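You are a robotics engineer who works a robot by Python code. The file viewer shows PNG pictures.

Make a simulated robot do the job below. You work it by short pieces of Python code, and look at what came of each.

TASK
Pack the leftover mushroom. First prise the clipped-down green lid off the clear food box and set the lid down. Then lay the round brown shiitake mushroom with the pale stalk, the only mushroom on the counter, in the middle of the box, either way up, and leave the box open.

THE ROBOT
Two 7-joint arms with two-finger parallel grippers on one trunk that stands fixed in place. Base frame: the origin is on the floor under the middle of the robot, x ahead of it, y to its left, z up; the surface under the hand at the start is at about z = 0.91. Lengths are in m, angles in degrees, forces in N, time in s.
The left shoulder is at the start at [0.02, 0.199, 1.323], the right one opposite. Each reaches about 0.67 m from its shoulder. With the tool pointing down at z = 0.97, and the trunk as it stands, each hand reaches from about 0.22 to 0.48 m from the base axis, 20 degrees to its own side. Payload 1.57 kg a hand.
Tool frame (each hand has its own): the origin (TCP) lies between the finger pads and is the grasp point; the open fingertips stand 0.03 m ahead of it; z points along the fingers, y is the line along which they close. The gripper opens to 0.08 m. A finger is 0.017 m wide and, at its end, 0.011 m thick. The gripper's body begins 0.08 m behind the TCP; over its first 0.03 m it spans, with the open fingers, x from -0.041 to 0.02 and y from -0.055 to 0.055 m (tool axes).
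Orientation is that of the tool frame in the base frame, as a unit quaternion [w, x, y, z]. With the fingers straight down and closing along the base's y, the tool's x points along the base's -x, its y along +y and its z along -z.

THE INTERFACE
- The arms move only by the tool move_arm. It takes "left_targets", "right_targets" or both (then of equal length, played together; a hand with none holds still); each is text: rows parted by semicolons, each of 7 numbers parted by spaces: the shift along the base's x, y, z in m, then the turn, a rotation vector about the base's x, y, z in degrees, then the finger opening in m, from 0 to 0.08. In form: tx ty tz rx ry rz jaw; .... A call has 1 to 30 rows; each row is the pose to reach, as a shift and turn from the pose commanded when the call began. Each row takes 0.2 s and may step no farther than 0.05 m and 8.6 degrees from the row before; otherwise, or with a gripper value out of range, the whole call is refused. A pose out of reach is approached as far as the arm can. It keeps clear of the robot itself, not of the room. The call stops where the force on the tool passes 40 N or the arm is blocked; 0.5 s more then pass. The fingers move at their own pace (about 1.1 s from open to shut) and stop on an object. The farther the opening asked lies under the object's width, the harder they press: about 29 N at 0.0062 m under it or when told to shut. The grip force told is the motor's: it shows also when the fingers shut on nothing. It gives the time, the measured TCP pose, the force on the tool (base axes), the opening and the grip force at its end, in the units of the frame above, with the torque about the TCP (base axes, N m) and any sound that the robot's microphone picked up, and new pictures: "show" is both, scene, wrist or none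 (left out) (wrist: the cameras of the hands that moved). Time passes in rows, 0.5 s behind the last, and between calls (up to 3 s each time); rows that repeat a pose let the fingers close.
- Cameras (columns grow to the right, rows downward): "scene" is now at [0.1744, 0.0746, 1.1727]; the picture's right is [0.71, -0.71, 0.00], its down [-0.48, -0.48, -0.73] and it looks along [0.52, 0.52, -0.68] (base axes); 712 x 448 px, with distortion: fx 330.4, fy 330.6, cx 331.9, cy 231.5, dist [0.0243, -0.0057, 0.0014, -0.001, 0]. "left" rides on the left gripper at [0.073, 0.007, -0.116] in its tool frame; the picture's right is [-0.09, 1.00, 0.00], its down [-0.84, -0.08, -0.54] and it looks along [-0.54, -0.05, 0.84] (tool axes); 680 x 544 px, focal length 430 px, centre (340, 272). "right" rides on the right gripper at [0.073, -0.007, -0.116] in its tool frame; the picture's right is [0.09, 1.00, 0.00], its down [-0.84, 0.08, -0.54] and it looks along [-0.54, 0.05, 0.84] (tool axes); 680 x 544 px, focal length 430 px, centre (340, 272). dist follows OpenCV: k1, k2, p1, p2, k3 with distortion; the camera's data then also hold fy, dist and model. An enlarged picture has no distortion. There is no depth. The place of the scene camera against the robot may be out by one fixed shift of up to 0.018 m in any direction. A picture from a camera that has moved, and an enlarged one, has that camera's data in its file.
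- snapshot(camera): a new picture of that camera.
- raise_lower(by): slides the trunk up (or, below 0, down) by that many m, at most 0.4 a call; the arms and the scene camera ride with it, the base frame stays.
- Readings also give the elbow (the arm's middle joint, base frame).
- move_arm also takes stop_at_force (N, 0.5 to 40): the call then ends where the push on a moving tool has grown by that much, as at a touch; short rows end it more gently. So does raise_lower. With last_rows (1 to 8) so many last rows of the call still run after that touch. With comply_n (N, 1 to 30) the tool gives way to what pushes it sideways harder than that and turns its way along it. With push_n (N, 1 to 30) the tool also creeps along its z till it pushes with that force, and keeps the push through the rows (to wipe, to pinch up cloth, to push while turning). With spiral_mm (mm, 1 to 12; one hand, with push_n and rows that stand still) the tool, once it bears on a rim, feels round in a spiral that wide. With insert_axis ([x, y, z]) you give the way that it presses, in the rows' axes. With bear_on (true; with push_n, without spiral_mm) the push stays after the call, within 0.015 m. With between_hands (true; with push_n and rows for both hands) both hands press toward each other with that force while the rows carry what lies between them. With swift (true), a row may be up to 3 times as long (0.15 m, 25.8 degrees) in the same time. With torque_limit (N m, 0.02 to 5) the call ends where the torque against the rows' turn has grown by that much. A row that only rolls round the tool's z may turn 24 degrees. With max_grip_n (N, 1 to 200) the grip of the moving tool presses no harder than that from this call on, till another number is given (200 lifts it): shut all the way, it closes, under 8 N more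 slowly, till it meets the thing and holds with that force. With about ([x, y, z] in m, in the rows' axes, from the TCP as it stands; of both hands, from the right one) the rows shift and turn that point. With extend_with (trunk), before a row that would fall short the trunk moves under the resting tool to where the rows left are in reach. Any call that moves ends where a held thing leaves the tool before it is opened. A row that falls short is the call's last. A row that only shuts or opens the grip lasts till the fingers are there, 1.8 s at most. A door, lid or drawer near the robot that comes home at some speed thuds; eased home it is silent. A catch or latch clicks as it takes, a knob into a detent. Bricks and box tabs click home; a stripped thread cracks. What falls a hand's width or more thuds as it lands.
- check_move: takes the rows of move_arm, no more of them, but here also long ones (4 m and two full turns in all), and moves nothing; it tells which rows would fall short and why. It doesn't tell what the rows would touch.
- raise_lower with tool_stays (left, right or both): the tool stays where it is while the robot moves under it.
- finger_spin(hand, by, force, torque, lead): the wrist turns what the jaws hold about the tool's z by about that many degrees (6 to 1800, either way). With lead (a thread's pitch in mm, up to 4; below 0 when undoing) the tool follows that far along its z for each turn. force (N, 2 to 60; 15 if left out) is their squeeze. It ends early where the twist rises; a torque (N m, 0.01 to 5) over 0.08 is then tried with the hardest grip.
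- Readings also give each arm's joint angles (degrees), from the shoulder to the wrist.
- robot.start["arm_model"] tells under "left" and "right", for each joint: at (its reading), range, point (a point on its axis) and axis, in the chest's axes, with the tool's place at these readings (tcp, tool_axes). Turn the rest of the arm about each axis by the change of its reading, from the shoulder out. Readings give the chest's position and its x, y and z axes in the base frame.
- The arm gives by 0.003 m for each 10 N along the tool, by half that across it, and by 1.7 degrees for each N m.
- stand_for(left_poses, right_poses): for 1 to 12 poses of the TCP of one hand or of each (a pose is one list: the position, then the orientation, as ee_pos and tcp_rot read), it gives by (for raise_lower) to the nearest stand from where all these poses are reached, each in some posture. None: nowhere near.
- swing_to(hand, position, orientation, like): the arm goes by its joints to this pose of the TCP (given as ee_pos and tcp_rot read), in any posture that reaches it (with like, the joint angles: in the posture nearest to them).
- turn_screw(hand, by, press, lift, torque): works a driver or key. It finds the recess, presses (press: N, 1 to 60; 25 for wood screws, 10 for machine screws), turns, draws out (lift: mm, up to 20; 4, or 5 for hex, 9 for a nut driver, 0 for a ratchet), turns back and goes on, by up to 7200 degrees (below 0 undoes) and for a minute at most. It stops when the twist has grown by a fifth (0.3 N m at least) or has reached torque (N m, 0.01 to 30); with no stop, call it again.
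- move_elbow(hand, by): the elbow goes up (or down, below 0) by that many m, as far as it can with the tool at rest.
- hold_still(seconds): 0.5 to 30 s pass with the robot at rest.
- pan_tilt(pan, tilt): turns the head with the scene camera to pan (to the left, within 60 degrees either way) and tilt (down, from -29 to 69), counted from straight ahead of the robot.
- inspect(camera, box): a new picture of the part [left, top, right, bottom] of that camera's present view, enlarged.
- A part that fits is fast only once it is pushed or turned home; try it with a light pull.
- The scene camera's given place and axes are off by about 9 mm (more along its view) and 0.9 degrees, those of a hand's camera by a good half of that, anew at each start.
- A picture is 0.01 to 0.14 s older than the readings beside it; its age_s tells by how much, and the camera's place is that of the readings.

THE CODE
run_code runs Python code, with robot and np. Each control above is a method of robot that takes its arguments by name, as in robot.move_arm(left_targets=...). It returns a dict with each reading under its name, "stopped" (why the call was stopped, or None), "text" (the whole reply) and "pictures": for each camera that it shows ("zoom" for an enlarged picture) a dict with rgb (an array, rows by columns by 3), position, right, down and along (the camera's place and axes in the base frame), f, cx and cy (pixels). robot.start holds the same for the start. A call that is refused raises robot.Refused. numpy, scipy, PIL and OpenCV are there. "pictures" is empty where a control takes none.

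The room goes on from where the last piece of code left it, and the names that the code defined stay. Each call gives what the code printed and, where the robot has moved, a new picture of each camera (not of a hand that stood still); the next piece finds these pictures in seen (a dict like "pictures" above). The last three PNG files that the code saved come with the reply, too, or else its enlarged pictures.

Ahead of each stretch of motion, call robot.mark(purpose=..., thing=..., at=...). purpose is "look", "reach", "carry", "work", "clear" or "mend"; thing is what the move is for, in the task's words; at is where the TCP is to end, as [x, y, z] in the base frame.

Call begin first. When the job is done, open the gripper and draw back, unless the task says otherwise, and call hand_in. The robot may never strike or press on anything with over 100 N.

Request:
begin()

```text
The code runs in /workdir/runs/start0.
time: 0.0
left_ee_pos: [0.2367, 0.3573, 1.1262]
left_tcp_rot: [0.001, 0.0, 1.0, 0.001]
left_ft_force: [-0.8, 0.2, -0.4]
left_torque: [0.02, -0.01, 0.01]
left_grip_width: 0.0802
left_finger_force: 0.0
left_joint angles: [-14.6, 79.3, 25.0, 122.4, 86.6, -104.0, 28.3]
left_elbow: [0.0342, 0.4353, 1.2831]
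right_ee_pos: [0.2943, 0.0179, 1.1596]
right_tcp_rot: [0.0, 0.001, 1.0, 0.0]
right_ft_force: [-0.6, -0.1, 0.0]
right_torque: [0.0, 0.04, -0.01]
right_grip_width: 0.0803
right_finger_force: 0.1
right_joint angles: [93.8, 6.7, -83.4, 94.0, -85.7, 96.7, -92.2]
right_elbow: [0.2596, -0.2017, 1.3425]
trunk travel left (down, up): [-0.698, 0.542]
chest position: [0.0002, 0.0, 1.3219]
chest axes: [[1.0, 0.0, 0.0], [0.0, 1.0, 0.0], [0.0, 0.0, 1.0]]
head pan, tilt: [45.0, 42.9]
at 0 s; pictures: scene, right, left
```

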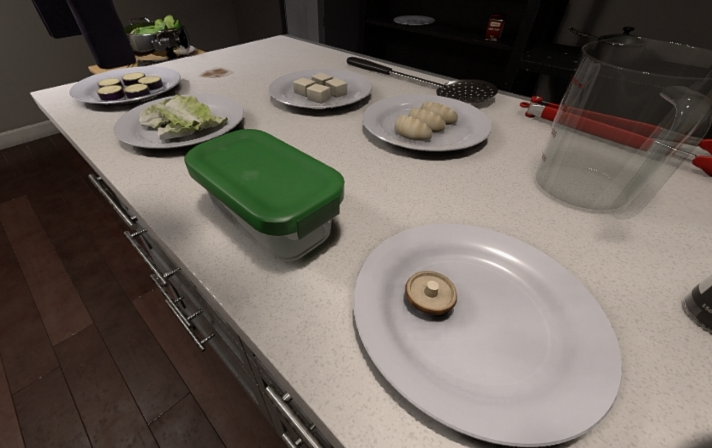

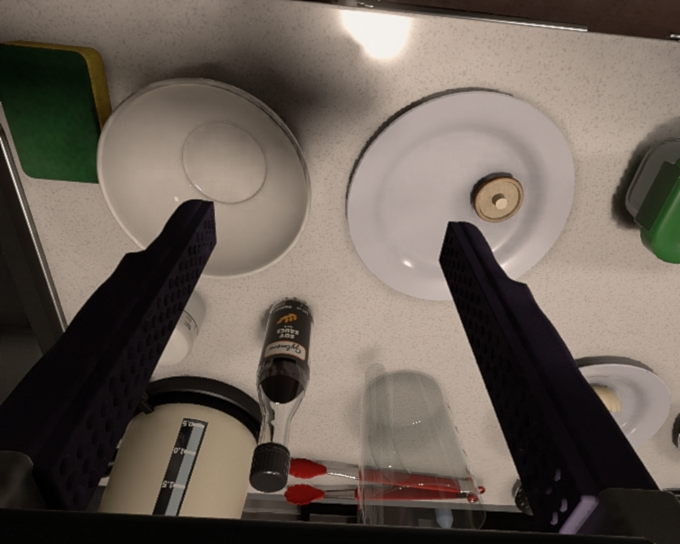

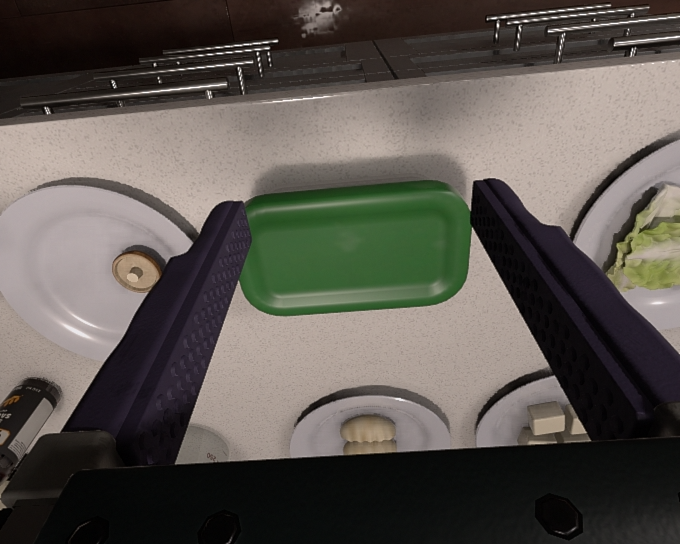

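```python
import json
print(robot.start.keys())
for k,v in robot.start['pictures'].items():
    print(k,{a:(np.round(b,4).tolist() if not isinstance(b,str) else b) for a,b in v.items() if a!='rgb'})
print(robot.start['arm_model'])
z1=robot.inspect(camera='scene',box=[170,110,370,280])
z2=robot.inspect(camera='left',box=[220,150,490,340])
z3=robot.inspect(camera='right',box=[560,110,680,280])
```

```text
dict_keys(['stopped', 'text', 'time', 'left_ee_pos', 'left_tcp_rot', 'left_ft_force', 'left_torque', 'left_grip_width', 'left_finger_force', 'left_joint angles', 'left_elbow', 'right_ee_pos', 'right_tcp_rot', 'right_ft_force', 'right_torque', 'right_grip_width', 'right_finger_force', 'right_joint angles', 'right_elbow', 'trunk travel left (down, up)', 'chest position', 'chest axes', 'head pan, tilt', 'pictures', 'arm_model'])
scene {'position': [0.1744, 0.0746, 1.1727], 'right': [0.7071, -0.7071, 0.0], 'down': [-0.4812, -0.4812, -0.7327], 'along': [0.5181, 0.5181, -0.6805], 'f': 330.4, 'cx': 331.9, 'cy': 231.5, 'fy': 330.6, 'dist': [0.0243, -0.0057, 0.0014, -0.001, 0.0], 'model': 'radial', 'age_s': 0.088}
right {'position': [0.2227, 0.0094, 1.2754], 'right': [-0.0918, 0.9958, -0.0004], 'down': [0.8367, 0.0774, 0.5422], 'along': [0.54, 0.0494, -0.8402], 'f': 430.4, 'cx': 340.0, 'cy': 272.0, 'age_s': 0.096}
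left {'position': [0.1636, 0.3632, 1.2423], 'right': [0.0925, 0.9957, -0.0017], 'down': [0.8371, -0.0769, 0.5416], 'along': [0.5393, -0.0516, -0.8406], 'f': 430.4, 'cx': 340.0, 'cy': 272.0, 'age_s': 0.093}
{'left': {'at': [-14.58, 79.34, 24.99, 122.37, 86.59, -104.03, 28.28], 'range': [[-66.0, 170.0], [-23.0, 147.0], [-147.0, 147.0], [2.0, 144.0], [-164.0, 164.0], [-115.0, 115.0], [-172.0, 172.0]], 'point': [[0.02, 0.1378, 0.0], [0.02, 0.1989, 0.0], [0.0167, 0.2695, -0.0128], [0.0346, 0.4361, -0.0383], [0.1077, 0.4264, -0.0227], [0.2359, 0.3573, 0.0137], [0.2359, 0.3573, -0.0413]], 'axis': [[0.0, -1.0, 0.0], [0.9678, 0.0, -0.2518], [0.0466, -0.9827, 0.1791], [0.1846, -0.1677, -0.9684], [-0.8541, 0.4601, -0.2425], [-0.4744, -0.8803, 0.0006], [0.0003, 0.0005, 1.0]], 'slides': [False, False, False, False, False, False, False], 'tcp': [0.2358, 0.3572, -0.1963], 'tool_axes': [[-1.0, 0.0008, 0.0003], [0.0008, 1.0, -0.0005], [-0.0003, -0.0005, -1.0]]}, 'right': {'at': [93.8, 6.71, -83.42, 93.95, -85.72, 96.72, -92.22], 'range': [[-66.0, 170.0], [-23.0, 147.0], [-147.0, 147.0], [2.0, 144.0], [-164.0, 164.0], [-115.0, 115.0], [-172.0, 172.0]], 'point': [[0.02, -0.1378, 0.0], [0.02, -0.1989, 0.0], [0.0911, -0.2073, 0.0047], [0.2599, -0.201, 0.0189], [0.2888, -0.1322, 0.0291], [0.2947, 0.0168, 0.0467], [0.2947, 0.0168, -0.0083]], 'axis': [[0.0, -1.0, 0.0], [0.0662, 0.0, -0.9978], [0.991, -0.1168, 0.0658], [-0.0792, -0.1137, 0.9904], [0.0396, 0.9923, 0.1171], [-0.9992, 0.0399, 0.0001], [-0.0001, 0.0001, -1.0]], 'slides': [False, False, False, False, False, False, False], 'tcp': [0.2947, 0.0168, -0.1633], 'tool_axes': [[-1.0, 0.0012, 0.0001], [0.0012, 1.0, 0.0001], [-0.0001, 0.0001, -1.0]]}}
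at 0 s; pictures: 002_zoom.png, 003_zoom.png, 004_zoom.png
```

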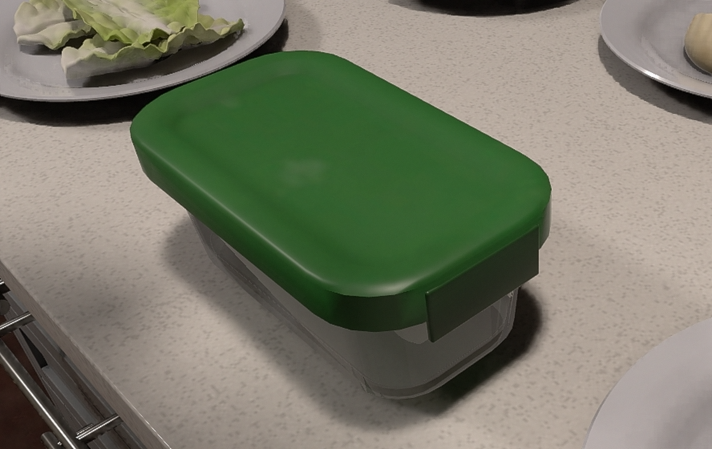

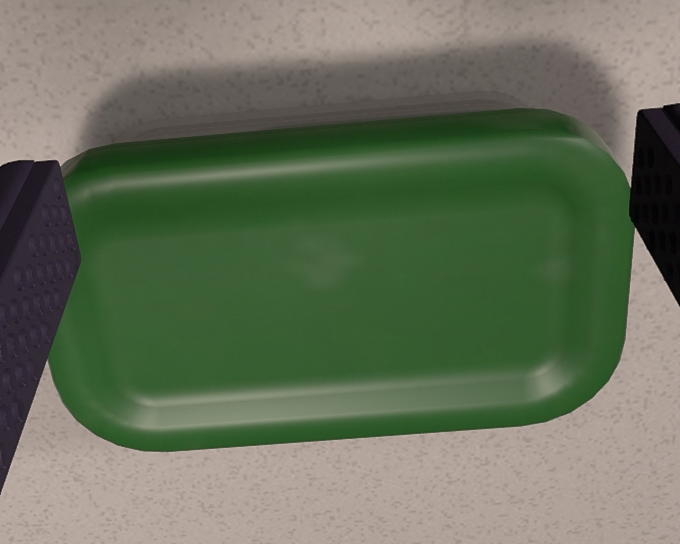

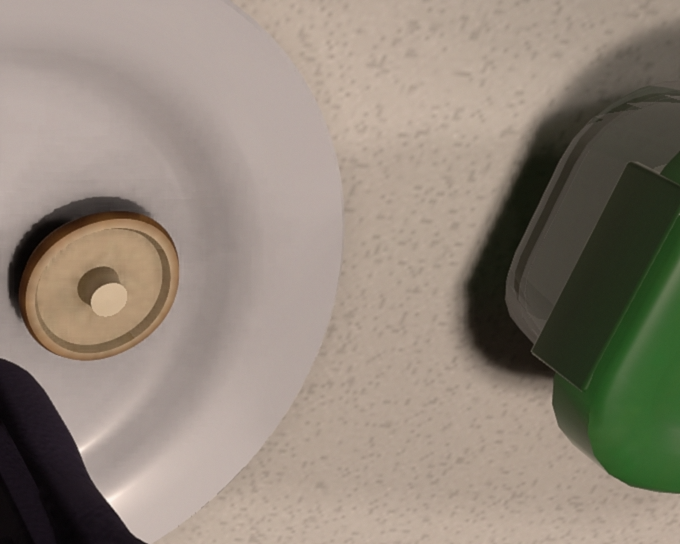

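```python
z4=robot.inspect(camera='scene',box=[260,170,360,270])
z5=robot.inspect(camera='scene',box=[175,120,275,220])
z6=robot.inspect(camera='left',box=[400,170,500,320])
for z in (z1,z2,z3,z4,z5,z6):
    v=z['pictures']['zoom'];print(v['rgb'].shape,{a:(np.round(b,4).tolist() if not isinstance(b,str) else b) for a,b in v.items() if a!='rgb'})
```

```text
(449, 712, 3) {'position': [0.1744, 0.0746, 1.1727], 'right': [0.7071, -0.7071, 0.0], 'down': [-0.4812, -0.4812, -0.7327], 'along': [0.5181, 0.5181, -0.6805], 'f': 874.6, 'cx': 518.2, 'cy': 320.7, 'age_s': 0.088}
(544, 680, 3) {'position': [0.1636, 0.3632, 1.2423], 'right': [0.0925, 0.9957, -0.0017], 'down': [0.8371, -0.0769, 0.5416], 'along': [0.5393, -0.0516, -0.8406], 'f': 1084.1, 'cx': 302.2, 'cy': 340.0, 'age_s': 0.093}
(544, 680, 3) {'position': [0.2227, 0.0094, 1.2754], 'right': [-0.0918, 0.9958, -0.0004], 'down': [0.8367, 0.0774, 0.5422], 'along': [0.54, 0.0494, -0.8402], 'f': 1377.4, 'cx': -408.0, 'cy': 518.4, 'age_s': 0.096}
(449, 712, 3) {'position': [0.1744, 0.0746, 1.1727], 'right': [0.7071, -0.7071, 0.0], 'down': [-0.4812, -0.4812, -0.7327], 'along': [0.5181, 0.5181, -0.6805], 'f': 1484.8, 'cx': 454.0, 'cy': 276.0, 'age_s': 0.088}
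(449, 712, 3) {'position': [0.1744, 0.0746, 1.1727], 'right': [0.7071, -0.7071, 0.0], 'down': [-0.4812, -0.4812, -0.7327], 'along': [0.5181, 0.5181, -0.6805], 'f': 1487.3, 'cx': 834.3, 'cy': 500.5, 'age_s': 0.088}
(544, 680, 3) {'position': [0.1636, 0.3632, 1.2423], 'right': [0.0925, 0.9957, -0.0017], 'down': [0.8371, -0.0769, 0.5416], 'along': [0.5393, -0.0516, -0.8406], 'f': 1561.1, 'cx': -58.9, 'cy': 369.9, 'age_s': 0.093}
at 0 s; pictures: 005_zoom.png, 006_zoom.png, 007_zoom.png
```

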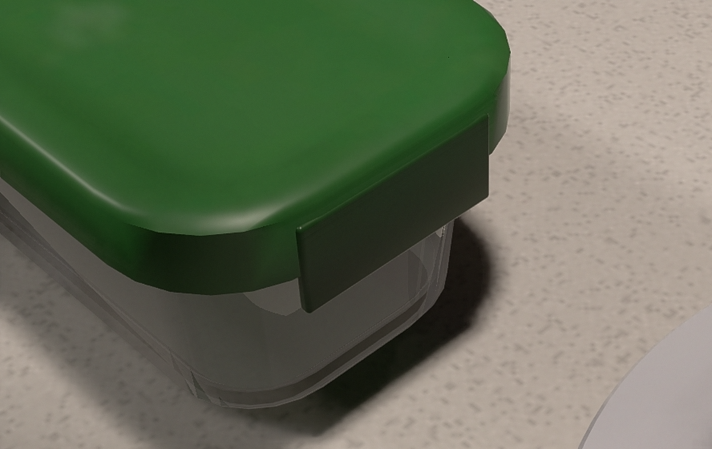

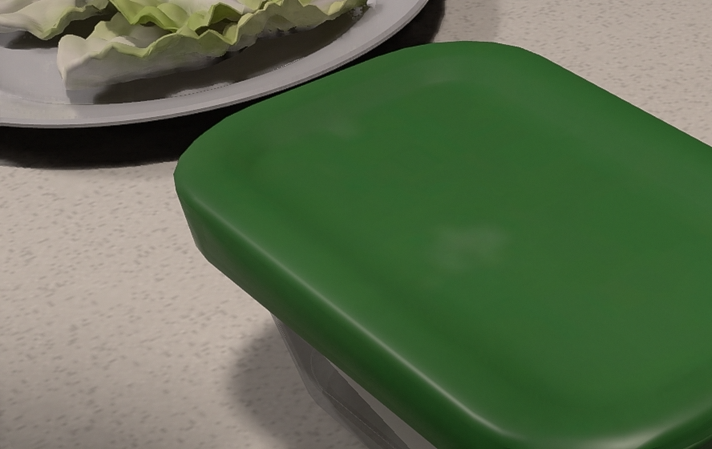

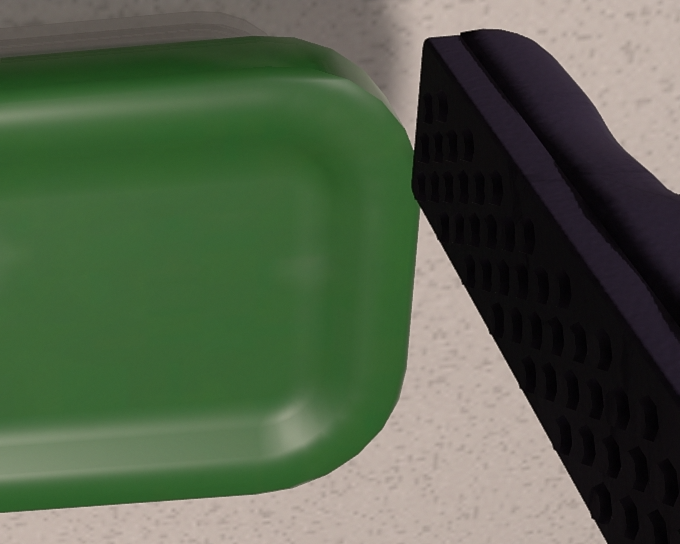

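```python
import cv2
from scipy.spatial.transform import Rotation as Rot
from PIL import Image, ImageDraw
def P(z): return z['pictures']['zoom'] if 'pictures' in z else z
def ray(p,u,v):
    p=P(p)
    if 'dist' in p and p['dist'] is not None:
        K=np.array([[p['f'],0,p['cx']],[0,p.get('fy',p['f']),p['cy']],[0,0,1.]])
        x,y=cv2.undistortPoints(np.array([[[u,v]]],float),K,np.array(p['dist'],float))[0,0]
    else:
        x,y=(u-p['cx'])/p['f'],(v-p['cy'])/p['f']
    d=x*np.array(p['right'])+y*np.array(p['down'])+np.array(p['along'])
    return np.array(p['position'],float),d/np.linalg.norm(d)
def onz(p,u,v,z):
    o,d=ray(p,u,v);return o+d*(z-o[2])/d[2]
def tri(*obs):
    A=np.zeros((3,3));b=np.zeros(3);R=[]
    for p,u,v in obs:
        o,d=ray(p,u,v);M=np.eye(3)-np.outer(d,d);A+=M;b+=M@o;R.append((o,M))
    X=np.linalg.solve(A,b)
    return X.round(4),[round(float(np.linalg.norm(M@(X-o))),4) for o,M in R]
def proj(p,X):
    p=P(p);X=np.atleast_2d(X)-np.array(p['position'])
    c=np.stack([X@np.array(p['right']),X@np.array(p['down']),X@np.array(p['along'])],1)
    if 'dist' in p and p['dist'] is not None:
        K=np.array([[p['f'],0,p['cx']],[0,p.get('fy',p['f']),p['cy']],[0,0,1.]])
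        return cv2.projectPoints(c,np.zeros(3),np.zeros(3),K,np.array(p['dist'],float))[0][:,0]
    return np.stack([p['cx']+p['f']*c[:,0]/c[:,2],p['cy']+p['f']*c[:,1]/c[:,2]],1)
S0,L0,R0=[robot.start['pictures'][k] for k in ('scene','left','right')]
print('tab low -x',tri((z4,307,312),(z3,634,162)))
print('tab low +x',tri((z4,488,196),(z3,531,351)))
print('tab top +x',tri((z4,488,116),(z3,585,390)))
z7=robot.inspect(camera='scene',box=[390,255,470,330])
z8=robot.inspect(camera='left',box=[95,230,185,310])
z9=robot.inspect(camera='right',box=[455,160,545,240])
```

```text
tab low -x (array([0.3006, 0.245 , 0.9731]), [0.0044, 0.0044])
tab low +x (array([0.344 , 0.2378, 0.9809]), [0.0041, 0.0041])
tab top +x (array([0.344 , 0.2384, 1.0008]), [0.0041, 0.0041])
at 0 s; pictures: 008_zoom.png, 009_zoom.png, 010_zoom.png
```

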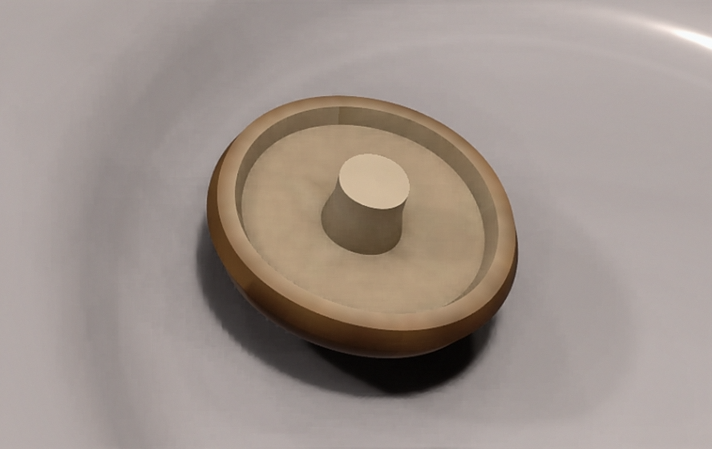

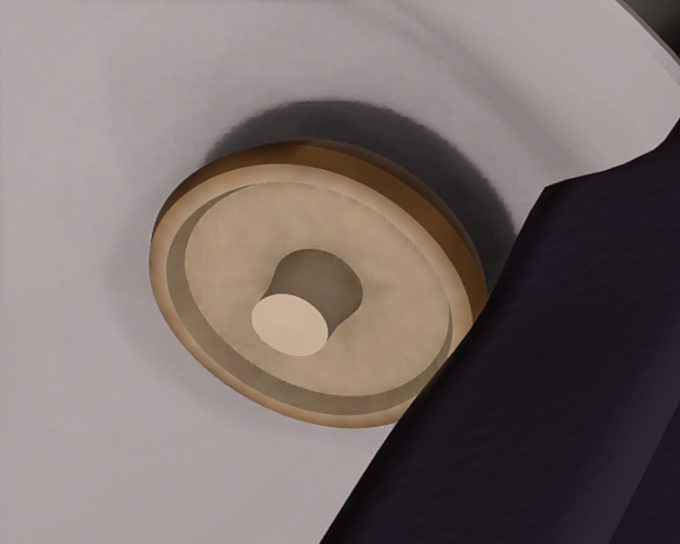

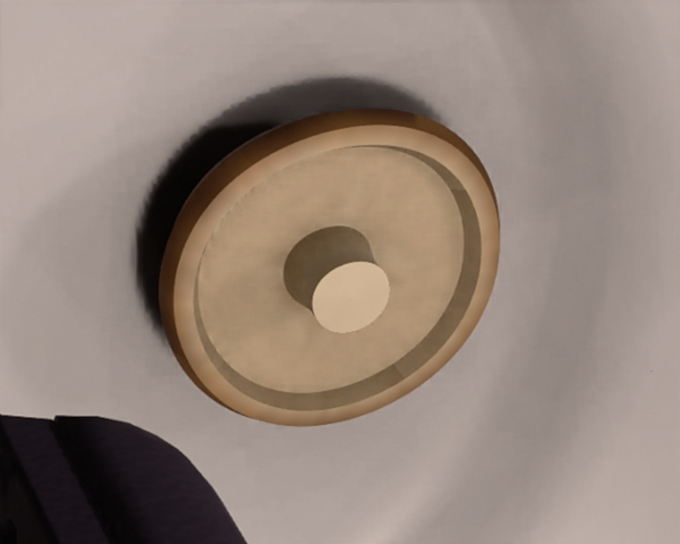

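```python
print('stalk top LR',tri((z8,289,324),(z9,351,297)))
print('stalk top SL',tri((z8,289,324),(z7,374,181)))
print('stalk top SR',tri((z9,351,297),(z7,374,181)))
def tiles(cam,W,H,nx,ny):
    out=[]
    for i in range(nx):
        for j in range(ny):
            b=[int(i*W/nx),int(j*H/ny),int((i+1)*W/nx),int((j+1)*H/ny)]
            out.append(P(robot.inspect(camera=cam,box=b)))
    return out
TS=tiles('scene',712,448,3,3);TL=tiles('left',680,544,3,3);TR=tiles('right',680,544,3,3)
def ortho(T,z,xr=(0.18,0.75),yr=(-0.15,0.75),res=0.001):
    xs=np.arange(xr[1],xr[0],-res);ys=np.arange(yr[1],yr[0],-res)
    X,Y=np.meshgrid(xs,ys,indexing='ij');pts=np.stack([X.ravel(),Y.ravel(),np.full(X.size,z)],1)
    out=np.zeros(X.shape+(3,),np.uint8)
    for p in T:
        uv=proj(p,pts).reshape(X.shape+(2,)).astype(np.float32)
        dep=((pts-np.array(p['position']))@np.array(p['along'])).reshape(X.shape)
        h,w=p['rgb'].shape[:2]
        m=(dep>0)&(uv[...,0]>=0)&(uv[...,0]<=w-1)&(uv[...,1]>=0)&(uv[...,1]<=h-1)
        im=cv2.remap(np.ascontiguousarray(p['rgb']),uv[...,0],uv[...,1],cv2.INTER_LINEAR)
        out[m]=im[m]
    return out
for n,T in (('S',TS),('L',TL),('R',TR)):
    Image.fromarray(ortho(T,0.91)).save(f'o{n}.png')
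```

```text
stalk top LR (array([0.3584, 0.162 , 0.9284]), [0.0037, 0.0037])
stalk top SL (array([0.3744, 0.1475, 0.9138]), [0.0099, 0.0099])
stalk top SR (array([0.3397, 0.1355, 0.9768]), [0.0062, 0.0062])
at 0 s; pictures: oS.png, oL.png, oR.png
```

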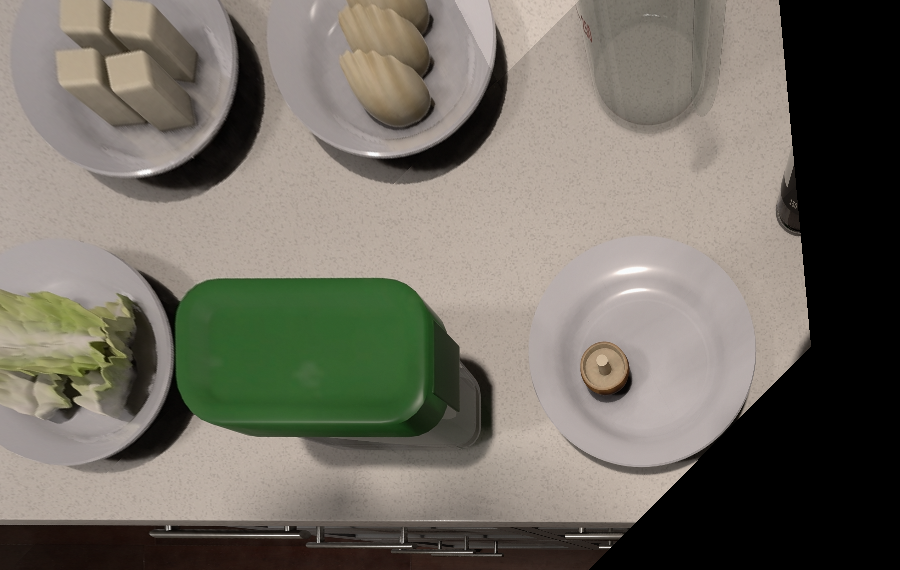

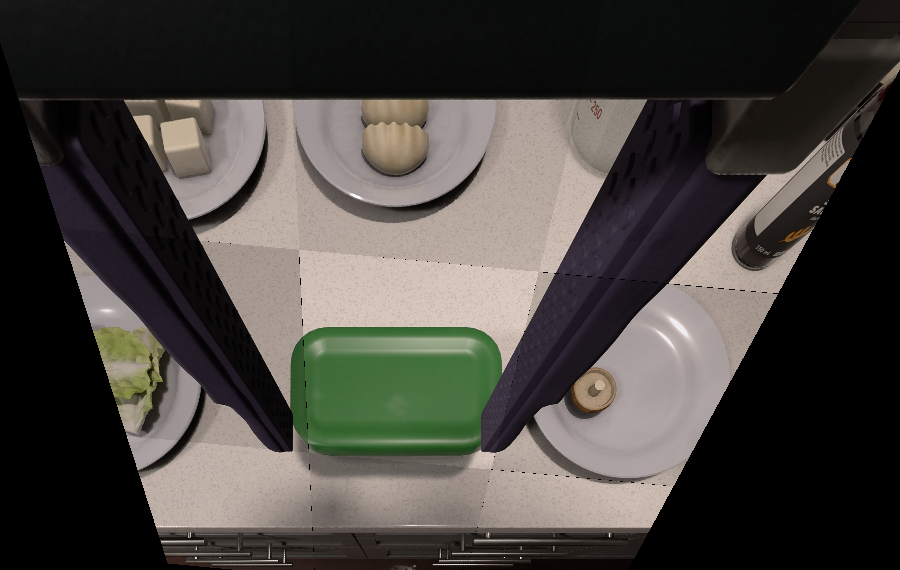

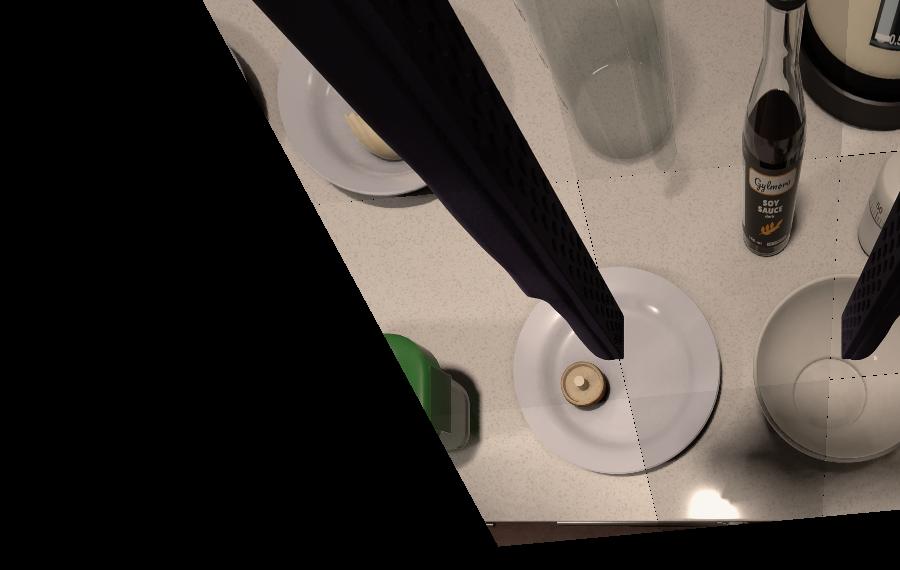

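```python
xr=(0.22,0.68);yr=(-0.10,0.60);res=0.0005
O={n:ortho(T,0.91,xr,yr,res) for n,T in (('S',TS),('L',TL),('R',TR))}
def hp(im):
    g=cv2.cvtColor(im,cv2.COLOR_RGB2GRAY).astype(np.float32)
    a=cv2.GaussianBlur(g,(0,0),1.3);b=cv2.GaussianBlur(g,(0,0),6)
    d=(a-b)/(b+10)
    return np.clip(128+d*2500,0,255).astype(np.uint8)
H={n:hp(O[n]) for n in O}
sift=cv2.SIFT_create(nfeatures=30000,contrastThreshold=0.02)
F={n:sift.detectAndCompute(H[n],None) for n in H}
def match(a,b):
    ka,da=F[a];kb,db=F[b]
    m=cv2.BFMatcher().knnMatch(da,db,k=2)
    g=[x for x,y in m if x.distance<0.8*y.distance]
    pa=np.array([ka[x.queryIdx].pt for x in g]);pb=np.array([kb[x.trainIdx].pt for x in g])
    k=np.linalg.norm(pa-pb,axis=1)<150
    pa,pb=pa[k],pb[k]
    Hm,inl=cv2.findHomography(pa,pb,cv2.RANSAC,2.0)
    inl=inl.ravel()>0
    print(a,b,len(pa),inl.sum(),pa[inl].min(0),pa[inl].max(0))
    return pa[inl],pb[inl]
M={k:match(*k) for k in (('S','L'),('S','R'),('L','R'))}
```

```text
S L 4163 4130 [7.41907978 8.51047707] [1290.58532715  895.7479248 ]
S R 3549 3508 [338.09887695   6.17612696] [1290.58532715  893.27398682]
L R 1919 1892 [335.83383179  83.3671875 ] [1258.9987793   905.22515869]
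at 0 s; pictures: none, as the robot has not moved
```

```python
from scipy.optimize import least_squares
C0={'S':S0,'L':L0,'R':R0}
def o2w(p): return np.stack([xr[1]-p[:,1]*res,yr[1]-p[:,0]*res,np.full(len(p),0.91)],1)
D={}
rng=np.random.default_rng(0)
for (a,b),(pa,pb) in M.items():
    i=rng.choice(len(pa),300,replace=False)
    D[(a,b)]=(o2w(pa[i])-C0[a]['position'],o2w(pb[i])-C0[b]['position'])
idx={'S':0,'L':6,'R':12}
def hit(x,n,d):
    o=np.array(C0[n]['position'])+x[idx[n]:idx[n]+3];d=Rot.from_rotvec(x[idx[n]+3:idx[n]+6]).apply(d)
    return o+d*((x[18]-o[2])/d[:,2])[:,None]
sig=np.array([.011]*3+[np.radians(.55)]*3+([.003]*3+[np.radians(.3)]*3)*2+[0.004])
x0=np.zeros(19);x0[18]=0.91
def rs(x):
    r=[((hit(x,a,da)-hit(x,b,db))[:,:2]/0.0008).ravel() for (a,b),(da,db) in D.items()]
    return np.concatenate(r+[(x-x0)/sig])
sol=least_squares(rs,x0,loss='soft_l1',f_scale=3,x_scale=sig);x=sol.x
for n in idx: print(n,(x[idx[n]:idx[n]+3]*1000).round(1),np.degrees(x[idx[n]+3:idx[n]+6]).round(2))
print(x[18],np.std(rs(x)[:-19])*0.8)
print(np.sqrt(np.diag(np.linalg.inv(sol.jac.T@sol.jac))).round(4))
def Rq(q): return Rot.from_quat([q[1],q[2],q[3],q[0]])
for h,p in (('left',L0),('right',R0)):
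    pts=np.array([[sx*.0085,sy*.04,.03] for sy in (-1,1) for sx in (-1,1)])
    print(h,proj(p,Rq(robot.start[h+'_tcp_rot']).apply(pts)+robot.start[h+'_ee_pos']).round(1))
f1=robot.inspect(camera='left',box=[190,160,540,300])
f2=robot.inspect(camera='right',box=[160,170,510,310])
```

```text
S [  6.5  22.3 -17.3] [0.49 0.71 0.32]
L [ 1. -2.  4.] [ 0.06 -0.55 -0.  ]
R [-1.5  0.5 -1.9] [ 0.19 -0.   -0.03]
0.9088400852779251 0.11898084320372869
[0.0021 0.0023 0.002  0.0005 0.0004 0.0033 0.0022 0.0027 0.0021 0.0006
 0.0007 0.0033 0.0022 0.0026 0.0022 0.0007 0.0008 0.0033 0.0031]
left [[243.8 253.5]
 [234.1 214.1]
 [449.1 237.2]
 [451.1 195.8]]
right [[238.6 233.9]
 [237.  192.1]
 [444.9 251. ]
 [455.2 211.3]]
at 0 s; pictures: 038_zoom.png, 039_zoom.png
```

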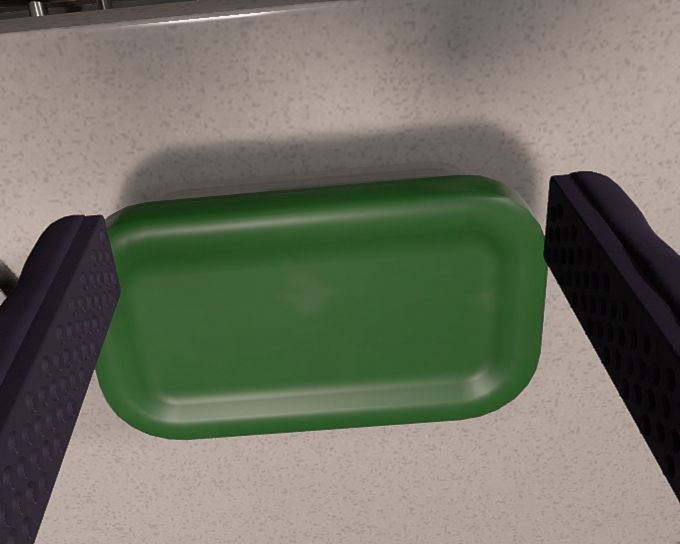

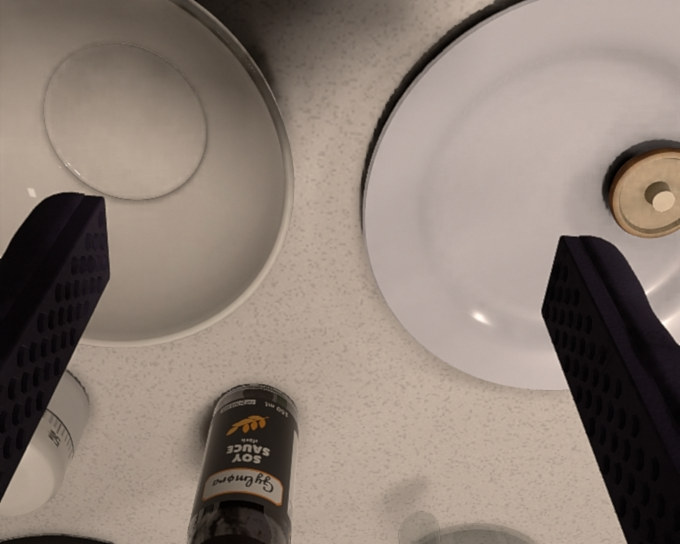

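```python
FT={'L':('left',f1,[(120,292),(103,216),(544,257),(551,177)]),'R':('right',f2,[(109,277),(104,197),(542,312),(561,236)])}
sig=np.array([.013]*3+[np.radians(.6)]*3+([.004]*3+[np.radians(.35)]*3)*2+[0.004]+[.001,.001,.001,.001])
x0=np.zeros(23);x0[18]=0.91;x0[19:]=[0.04,0.03,0,0.0085]
def rf(x):
    r=[]
    pts=np.array([[x[21]+sx*x[22],sy*x[19],x[20]] for sy in (-1,1) for sx in (-1,1)])
    for n,(h,p,uv) in FT.items():
        W=Rq(robot.start[h+'_tcp_rot']).apply(pts)+robot.start[h+'_ee_pos']
        for X,(u,v) in zip(W,uv):
            o,d=ray(p,u,v);o=o+x[idx[n]:idx[n]+3];d=Rot.from_rotvec(x[idx[n]+3:idx[n]+6]).apply(d)
            r.append(np.cross(X-o,d))
    return np.concatenate(r)
def rs(x):
    r=[((hit(x,a,da)-hit(x,b,db))[:,:2]/0.0008).ravel() for (a,b),(da,db) in D.items()]
    return np.concatenate(r+[rf(x)/0.0005,(x-x0)/sig])
sol=least_squares(rs,x0,x_scale=sig);x=sol.x
for n in idx: print(n,(x[idx[n]:idx[n]+3]*1000).round(1),np.degrees(x[idx[n]+3:idx[n]+6]).round(2))
print(x[18:],(rf(x)*1000).round(1))
print(np.sqrt(np.diag(np.linalg.inv(sol.jac.T@sol.jac))).round(4))
CAL={}
for n,k in (('S','scene'),('L','left'),('R','right')):
    p=C0[n];A=np.array([p['right'],p['down'],p['along']])
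    CAL[k]=(A@x[idx[n]:idx[n]+3],A@x[idx[n]+3:idx[n]+6])
def fix(p,cam):
    p=dict(P(p));A=np.array([p['right'],p['down'],p['along']])
    p['position']=np.array(p['position'])+A.T@CAL[cam][0]
    R=Rot.from_rotvec(A.T@CAL[cam][1])
    for k in ('right','down','along'): p[k]=R.apply(np.array(p[k],float))
    return p
Z1,Z4,Z5,Z7=[fix(z,'scene') for z in (z1,z4,z5,z7)]
Z2,Z6,Z8=[fix(z,'left') for z in (z2,z6,z8)]
Z3,Z9=[fix(z,'right') for z in (z3,z9)]
print('tab low -x',tri((Z4,307,312),(Z3,634,162)))
print('tab low +x',tri((Z4,488,196),(Z3,531,351)))
print('tab top +x',tri((Z4,488,116),(Z3,585,390)))
print('stalk top',tri((Z8,289,324),(Z9,351,297),(Z7,374,181)))
```

```text
S [  8.1  24.6 -19.2] [0.49 0.71 0.22]
L [ 3.5 -6.  -0.1] [ 0.06 -0.55 -0.1 ]
R [-1.   4.9 -6.6] [ 0.19 -0.01 -0.13]
[9.12899038e-01 4.15722001e-02 2.96441914e-02 1.99973454e-04
 8.19040949e-03] [-0.1  0.1 -0.1  0.   0.1 -0.   0.   0.   0.   0.2 -0.   0.1 -0.1  0.1
 -0.1  0.1  0.1  0.   0.  -0.2 -0.  -0.  -0.1 -0.1]
[0.0013 0.0003 0.0018 0.0005 0.0004 0.0014 0.0013 0.0003 0.0019 0.0006
 0.0007 0.0013 0.0013 0.0003 0.0018 0.0007 0.0008 0.0013 0.0018 0.0006
 0.001  0.0009 0.0002]
tab low -x (array([0.3039, 0.2661, 0.9545]), [0.0004, 0.0004])
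tab low +x (array([0.3531, 0.2651, 0.9541]), [0.0001, 0.0001])
tab top +x (array([0.353 , 0.2655, 0.9751]), [0.0005, 0.0005])
stalk top (array([0.3551, 0.1618, 0.9383]), [0.0, 0.0001, 0.0001])
at 0 s; pictures: none, as the robot has not moved
```

```python
def grid(im,xr,yr,res,step=0.01):
    im=Image.fromarray(im);d=ImageDraw.Draw(im,'RGBA')
    for X in np.arange(np.ceil(xr[0]/step)*step,xr[1],step):
        r=(xr[1]-X)/res;d.line([(0,r),(im.width,r)],fill=(255,255,0,70));d.text((2,r),f'{X:.2f}',fill=(255,0,0,255))
    for Y in np.arange(np.ceil(yr[0]/step)*step,yr[1],step):
        c=(yr[1]-Y)/res;d.line([(c,0),(c,im.height)],fill=(255,255,0,70));d.text((c,2),f'{Y:.2f}',fill=(255,0,0,255))
    return im
a=(0.26,0.40);b=(0.24,0.47)
grid(ortho([Z2],0.975,a,b,0.00025),a,b,0.00025).save('a.png')
grid(ortho([Z1],0.975,a,b,0.00025),a,b,0.00025).save('b.png')
grid(ortho([Z1],0.913,a,b,0.00025),a,b,0.00025).save('c.png')
```

```text
at 0 s; pictures: a.png, b.png, c.png
```

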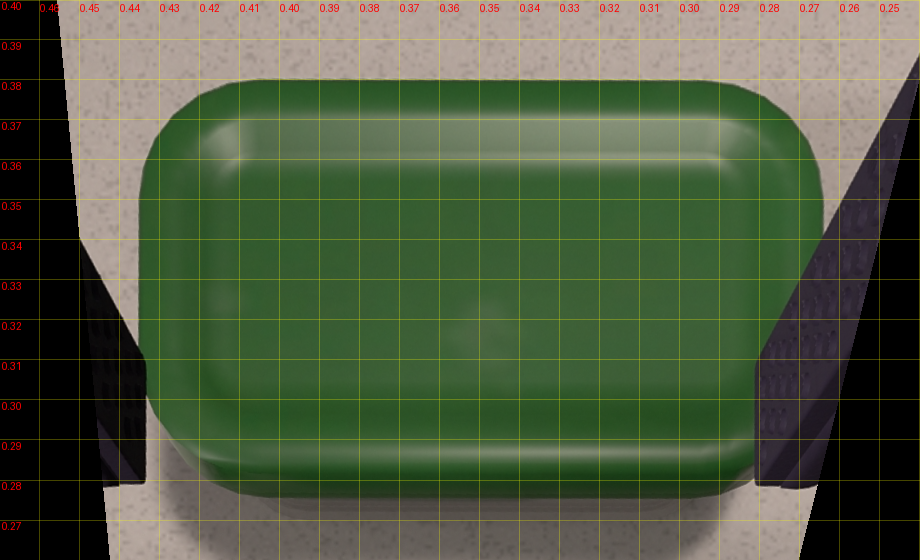

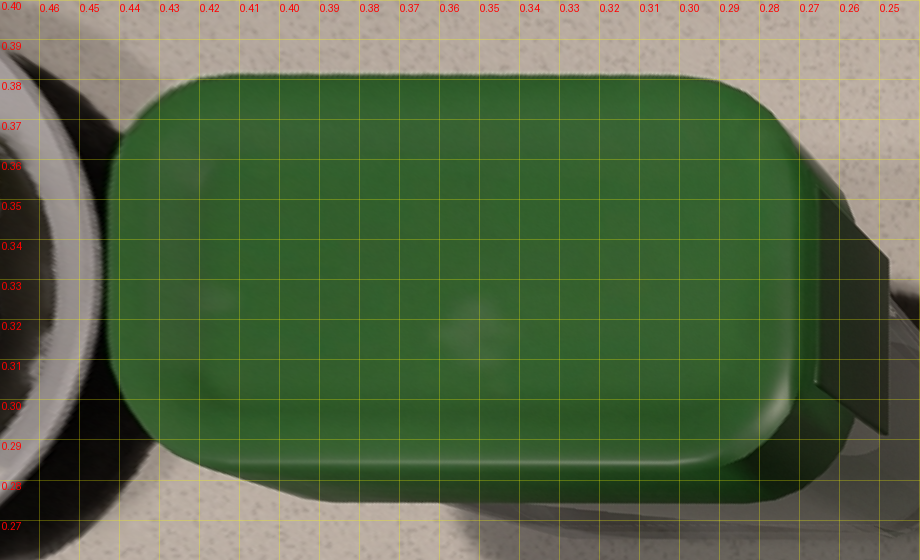

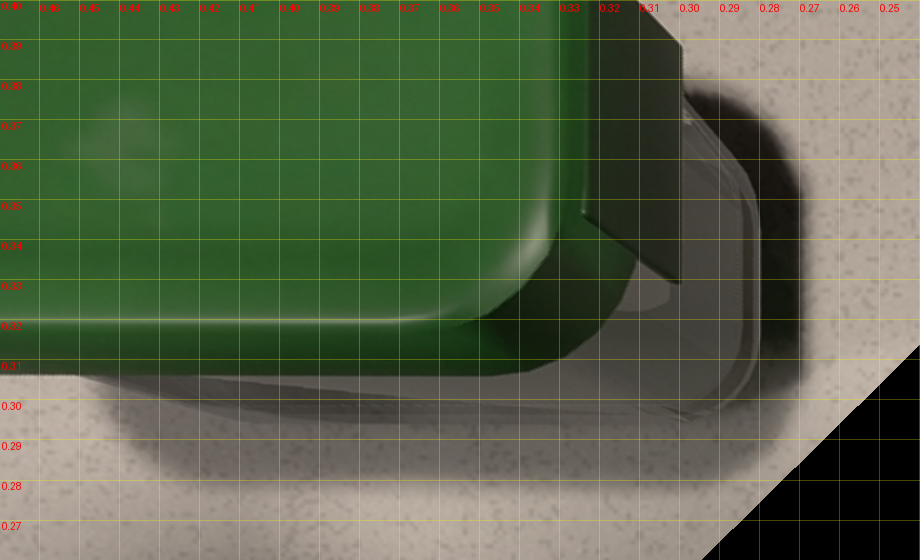

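```python
g1=robot.inspect(camera='left',box=[430,230,500,300])
g2=robot.inspect(camera='left',box=[210,250,280,320])
g3=robot.inspect(camera='scene',box=[280,195,345,260])
for n,g in (('a',g1),('b',g2),('c',g3)):
    im=P(g)['rgb'].astype(float)/255
    Image.fromarray((255*np.clip(im*1.6,0,1)**0.7).astype(np.uint8)).save(n+'.png')
```

```text
at 0 s; pictures: a.png, b.png, c.png
```

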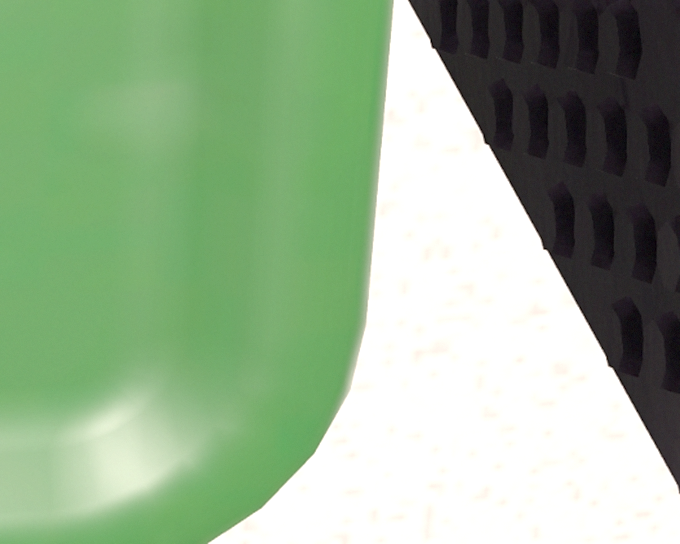

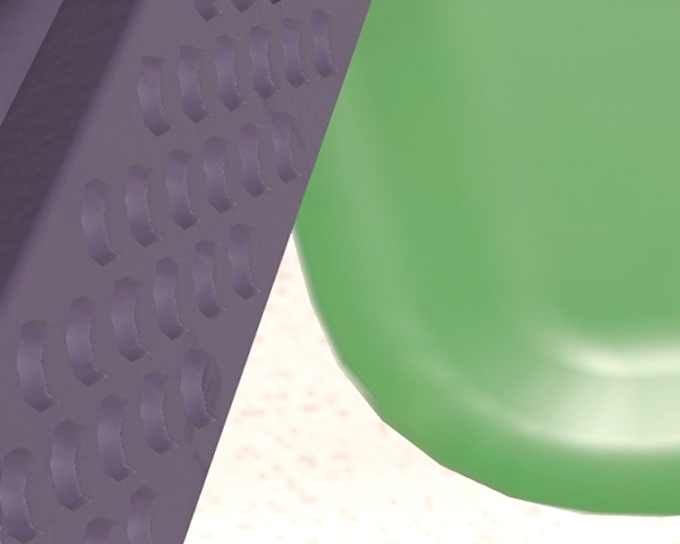

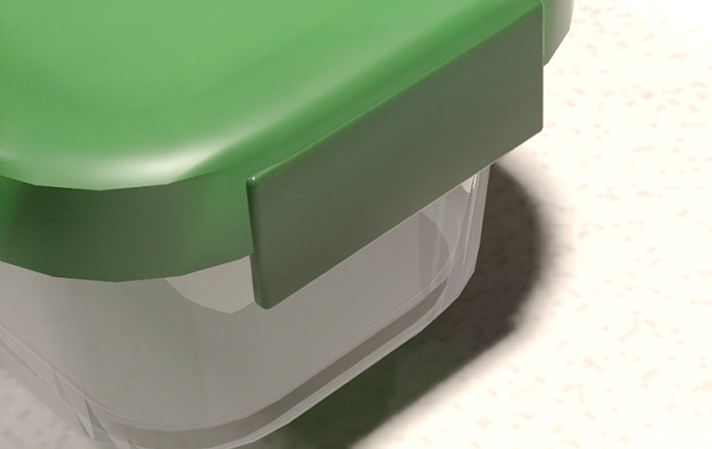

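```python
AM=robot.start['arm_model']
def fk(h,q,cz,full=False):
    m=AM[h];R=np.eye(3);t=np.zeros(3);pts=[]
    for i in range(7):
        p=np.array(m['point'][i]);a=np.array(m['axis'][i]);a=a/np.linalg.norm(a)
        pts.append(R@p+t+[0,0,cz])
        Ri=Rot.from_rotvec(a*np.radians(q[i]-m['at'][i])).as_matrix()
        t=t+R@(p-Ri@p);R=R@Ri
    pos=R@np.array(m['tcp'])+t+[0,0,cz];Rt=R@np.array(m['tool_axes']).T
    return (pos,Rt,np.array(pts)) if full else (pos,Rt)
def ik(h,pos,R,cz,q0,w=1e-4):
    rg=np.array(AM[h]['range'])
    def f(q):
        p,Rt=fk(h,q,cz)
        return np.concatenate([(p-pos)*5,(Rot.from_matrix(Rt)*R.inv()).as_rotvec(),w*(q-q0)/57])
    s=least_squares(f,np.clip(q0,rg[:,0]+.1,rg[:,1]-.1),bounds=(rg[:,0],rg[:,1]))
    return s.x,np.linalg.norm(s.fun[:6])
def quat(R):
    q=R.as_quat();return [float(q[3]),float(q[0]),float(q[1]),float(q[2])]
def Rxz(xa,za):
    xa=np.array(xa,float);za=np.array(za,float);return Rot.from_matrix(np.stack([xa,np.cross(za,xa),za],1))
def Rz(a): return Rot.from_euler('z',a,degrees=True)
def Rhold(p,yaw=0):
    p=np.radians(p);return Rz(yaw)*Rxz([0,np.sin(p),np.cos(p)],[0,np.cos(p),-np.sin(p)])
def Rpinch(p,yaw=0,s=1):
    p=np.radians(p);return Rz(yaw)*Rxz([0,s,0],[np.cos(p),0,-np.sin(p)])
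rp=[0.3285,0.293,0.94]
print('right',robot.stand_for(right_poses=[rp+quat(Rhold(30))])['text'])
for s in (1,-1):
    print('left',s,robot.stand_for(left_poses=[[0.257,0.345,0.976]+quat(Rpinch(8,0,s))])['text'])
    print('both',s,robot.stand_for(left_poses=[[0.257,0.345,0.976]+quat(Rpinch(8,0,s))],right_poses=[rp+quat(Rhold(30))])['text'])
def sols(h,pos,R,cz,n=25):
    rg=np.array(AM[h]['range']);out=[]
    for i in range(n):
        q0=rng.uniform(rg[:,0],rg[:,1]) if i else np.array(AM[h]['at'])
        q,e=ik(h,np.array(pos),R,cz,q0)
        if e<2e-3: out.append(q);print(q.round(0),'elbow',fk(h,q,cz,True)[2][3].round(3))
    return out
print('R');sols('right',rp,Rhold(30),1.16,12)
for s in (1,-1):
    print('L',s);sols('left',[0.257,0.345,0.976],Rpinch(8,0,s),1.16,15)
a=(0.18,0.72);b=(-0.05,0.85)
grid(ortho([fix(p,'scene') for p in TS],0.93,a,b,0.001),a,b,0.001,0.05).save('a.png')
grid(ortho([fix(p,'left') for p in TL],0.93,a,b,0.001),a,b,0.001,0.05).save('b.png')
b=(-0.35,0.55)
grid(ortho([fix(p,'right') for p in TR],0.93,a,b,0.001),a,b,0.001,0.05).save('c.png')
```

```text
right by: -0.3
left 1 by: 0.0
both 1 by: None
left -1 by: 0.0
both -1 by: None
R
L 1
[ -37.   -5.   53.  138.   87.  -46. -146.] elbow [-0.113  0.2    0.96 ]
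[-38.  -4.  52. 138. -93.  45.  35.] elbow [-0.115  0.201  0.961]
[ 106.  147. -144.  138.   73.    9. -117.] elbow [-0.158  0.342  1.085]
[  33.  108. -108.  138.  -82.  -67.   57.] elbow [-0.015  0.434  1.199]
[ 106.  147. -144.  138.   73.    9. -117.] elbow [-0.158  0.342  1.085]
[  88.  128. -142.  138.   90.   34. -126.] elbow [-0.116  0.397  1.145]
[-39.  -3.  51. 138. -92.  43.  35.] elbow [-0.12   0.206  0.964]
[ -18.  109.  -67.  138.  102.   84. -120.] elbow [0.047 0.433 1.209]
L -1
[-31.  -9.  57. 138.  85. -54.  34.] elbow [-0.092  0.183  0.948]
[-31.  -9.  57. 138.  85. -54.  34.] elbow [-0.091  0.182  0.947]
[ 101.  141. -144.  138.  -97.  -18. -124.] elbow [-0.148  0.363  1.106]
[  5. -21.  85. 138.  75. -93.  27.] elbow [0.042 0.136 0.929]
[ -38.   -4.   52.  138.  -93.   45. -145.] elbow [-0.115  0.202  0.961]
[ -63.  125.  -39.  138.  -69. -109. -112.] elbow [0.141 0.403 1.199]
[ 112.   50.  143.  138.  -66. -115. -110.] elbow [0.159 0.393 1.193]
[  27.  -20.  103.  138.   67. -114.   19.] elbow [0.121 0.142 0.949]
[ 106.  147. -144.  138. -107.   -9. -116.] elbow [-0.158  0.342  1.085]
[ -36.  113.  -54.  138.  -75.  -91. -118.] elbow [0.076 0.428 1.21 ]
[135.  64. 132. 138. 106.  96.  63.] elbow [0.094 0.423 1.209]
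at 0 s; pictures: scene, a.png, b.png, c.png
```

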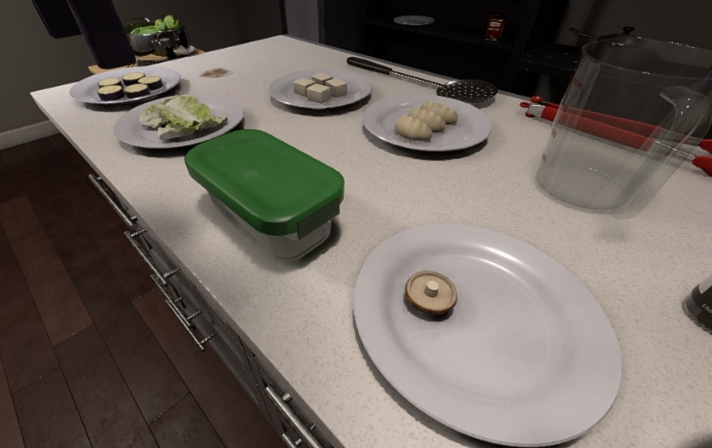

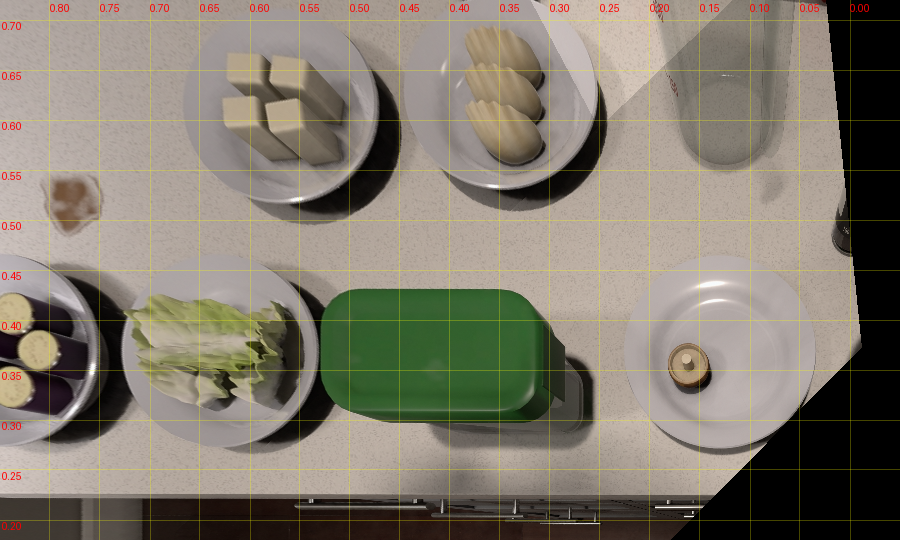

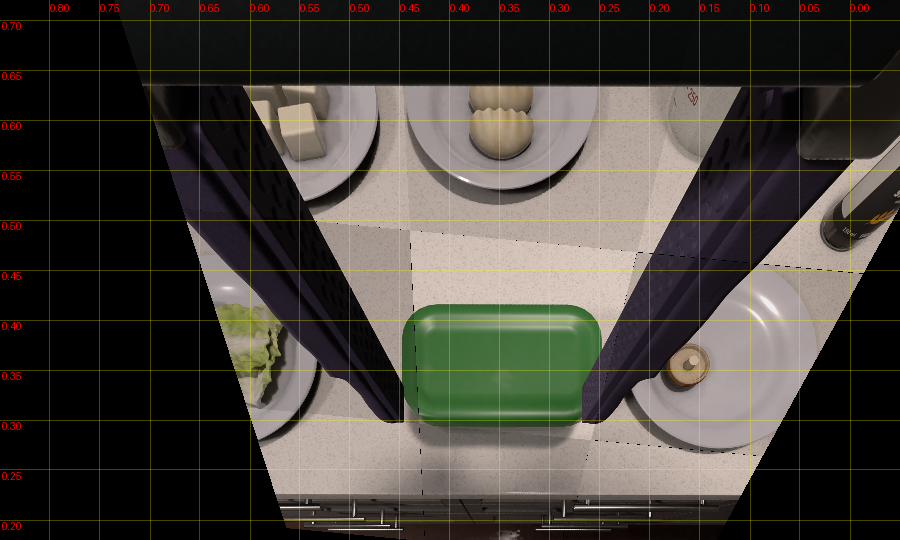

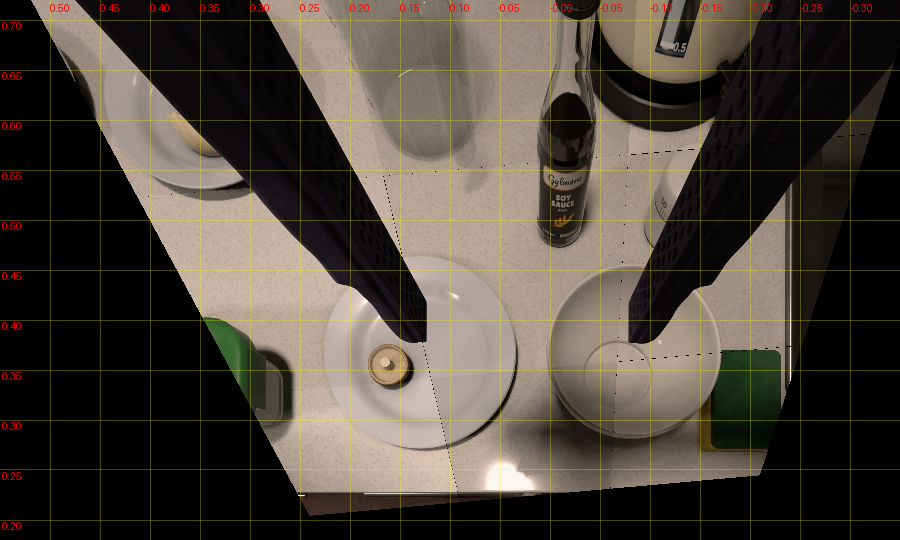

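```python
qr0=np.array(AM['right']['at']);ql0=np.array(AM['left']['at'])
# farthest wrist y for the right arm by wrist x and height under the shoulder
from scipy.optimize import minimize
rg=np.array(AM['right']['range'])
def maxy(xw,dz,lim=-23):
    w=lambda q: fk('right',list(q)+[0,0,0],0,True)[2][5]
    b=[tuple(r) for r in rg[:4]];b[1]=(lim,147)
    s=minimize(lambda q:-w(q)[1]*100,[80,-20,-80,60],bounds=b,constraints={'type':'eq','fun':lambda q:100*(w(q)[[0,2]]-[xw,-dz])},method='SLSQP')
    return -s.fun/100,s.x
for xw in (0.25,0.28,0.30,0.33):
    print(xw,[round(maxy(xw,dz)[0],3) for dz in (0,0.05,0.1,0.15,0.2,0.25)])
for p in (15,20,25,30):
    for yaw in (0,-5,-10,-20):
        print(p,yaw,robot.stand_for(right_poses=[[0.3285,0.293,0.94]+quat(Rhold(p,yaw))])['text'],end='; ')
    print()
```

```text
0.25 [np.float64(0.14), np.float64(0.14), np.float64(0.137), np.float64(0.131), np.float64(0.12), np.float64(0.099)]
0.28 [np.float64(0.135), np.float64(0.134), np.float64(0.13), np.float64(0.122), np.float64(0.107), np.float64(0.082)]
0.3 [np.float64(0.13), np.float64(0.128), np.float64(0.123), np.float64(0.113), np.float64(0.096), np.float64(0.067)]
0.33 [np.float64(0.117), np.float64(0.115), np.float64(0.108), np.float64(0.096), np.float64(0.074), np.float64(0.037)]
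15 0 by: -0.3; 15 -5 by: -0.3; 15 -10 by: -0.3; 15 -20 by: -0.2; 
20 0 by: -0.3; 20 -5 by: -0.3; 20 -10 by: -0.3; 20 -20 by: -0.2; 
25 0 by: -0.3; 25 -5 by: -0.3; 25 -10 by: -0.3; 25 -20 by: -0.2; 
30 0 by: -0.3; 30 -5 by: -0.3; 30 -10 by: -0.3; 30 -20 by: -0.3;
at 0 s; pictures: scene
```

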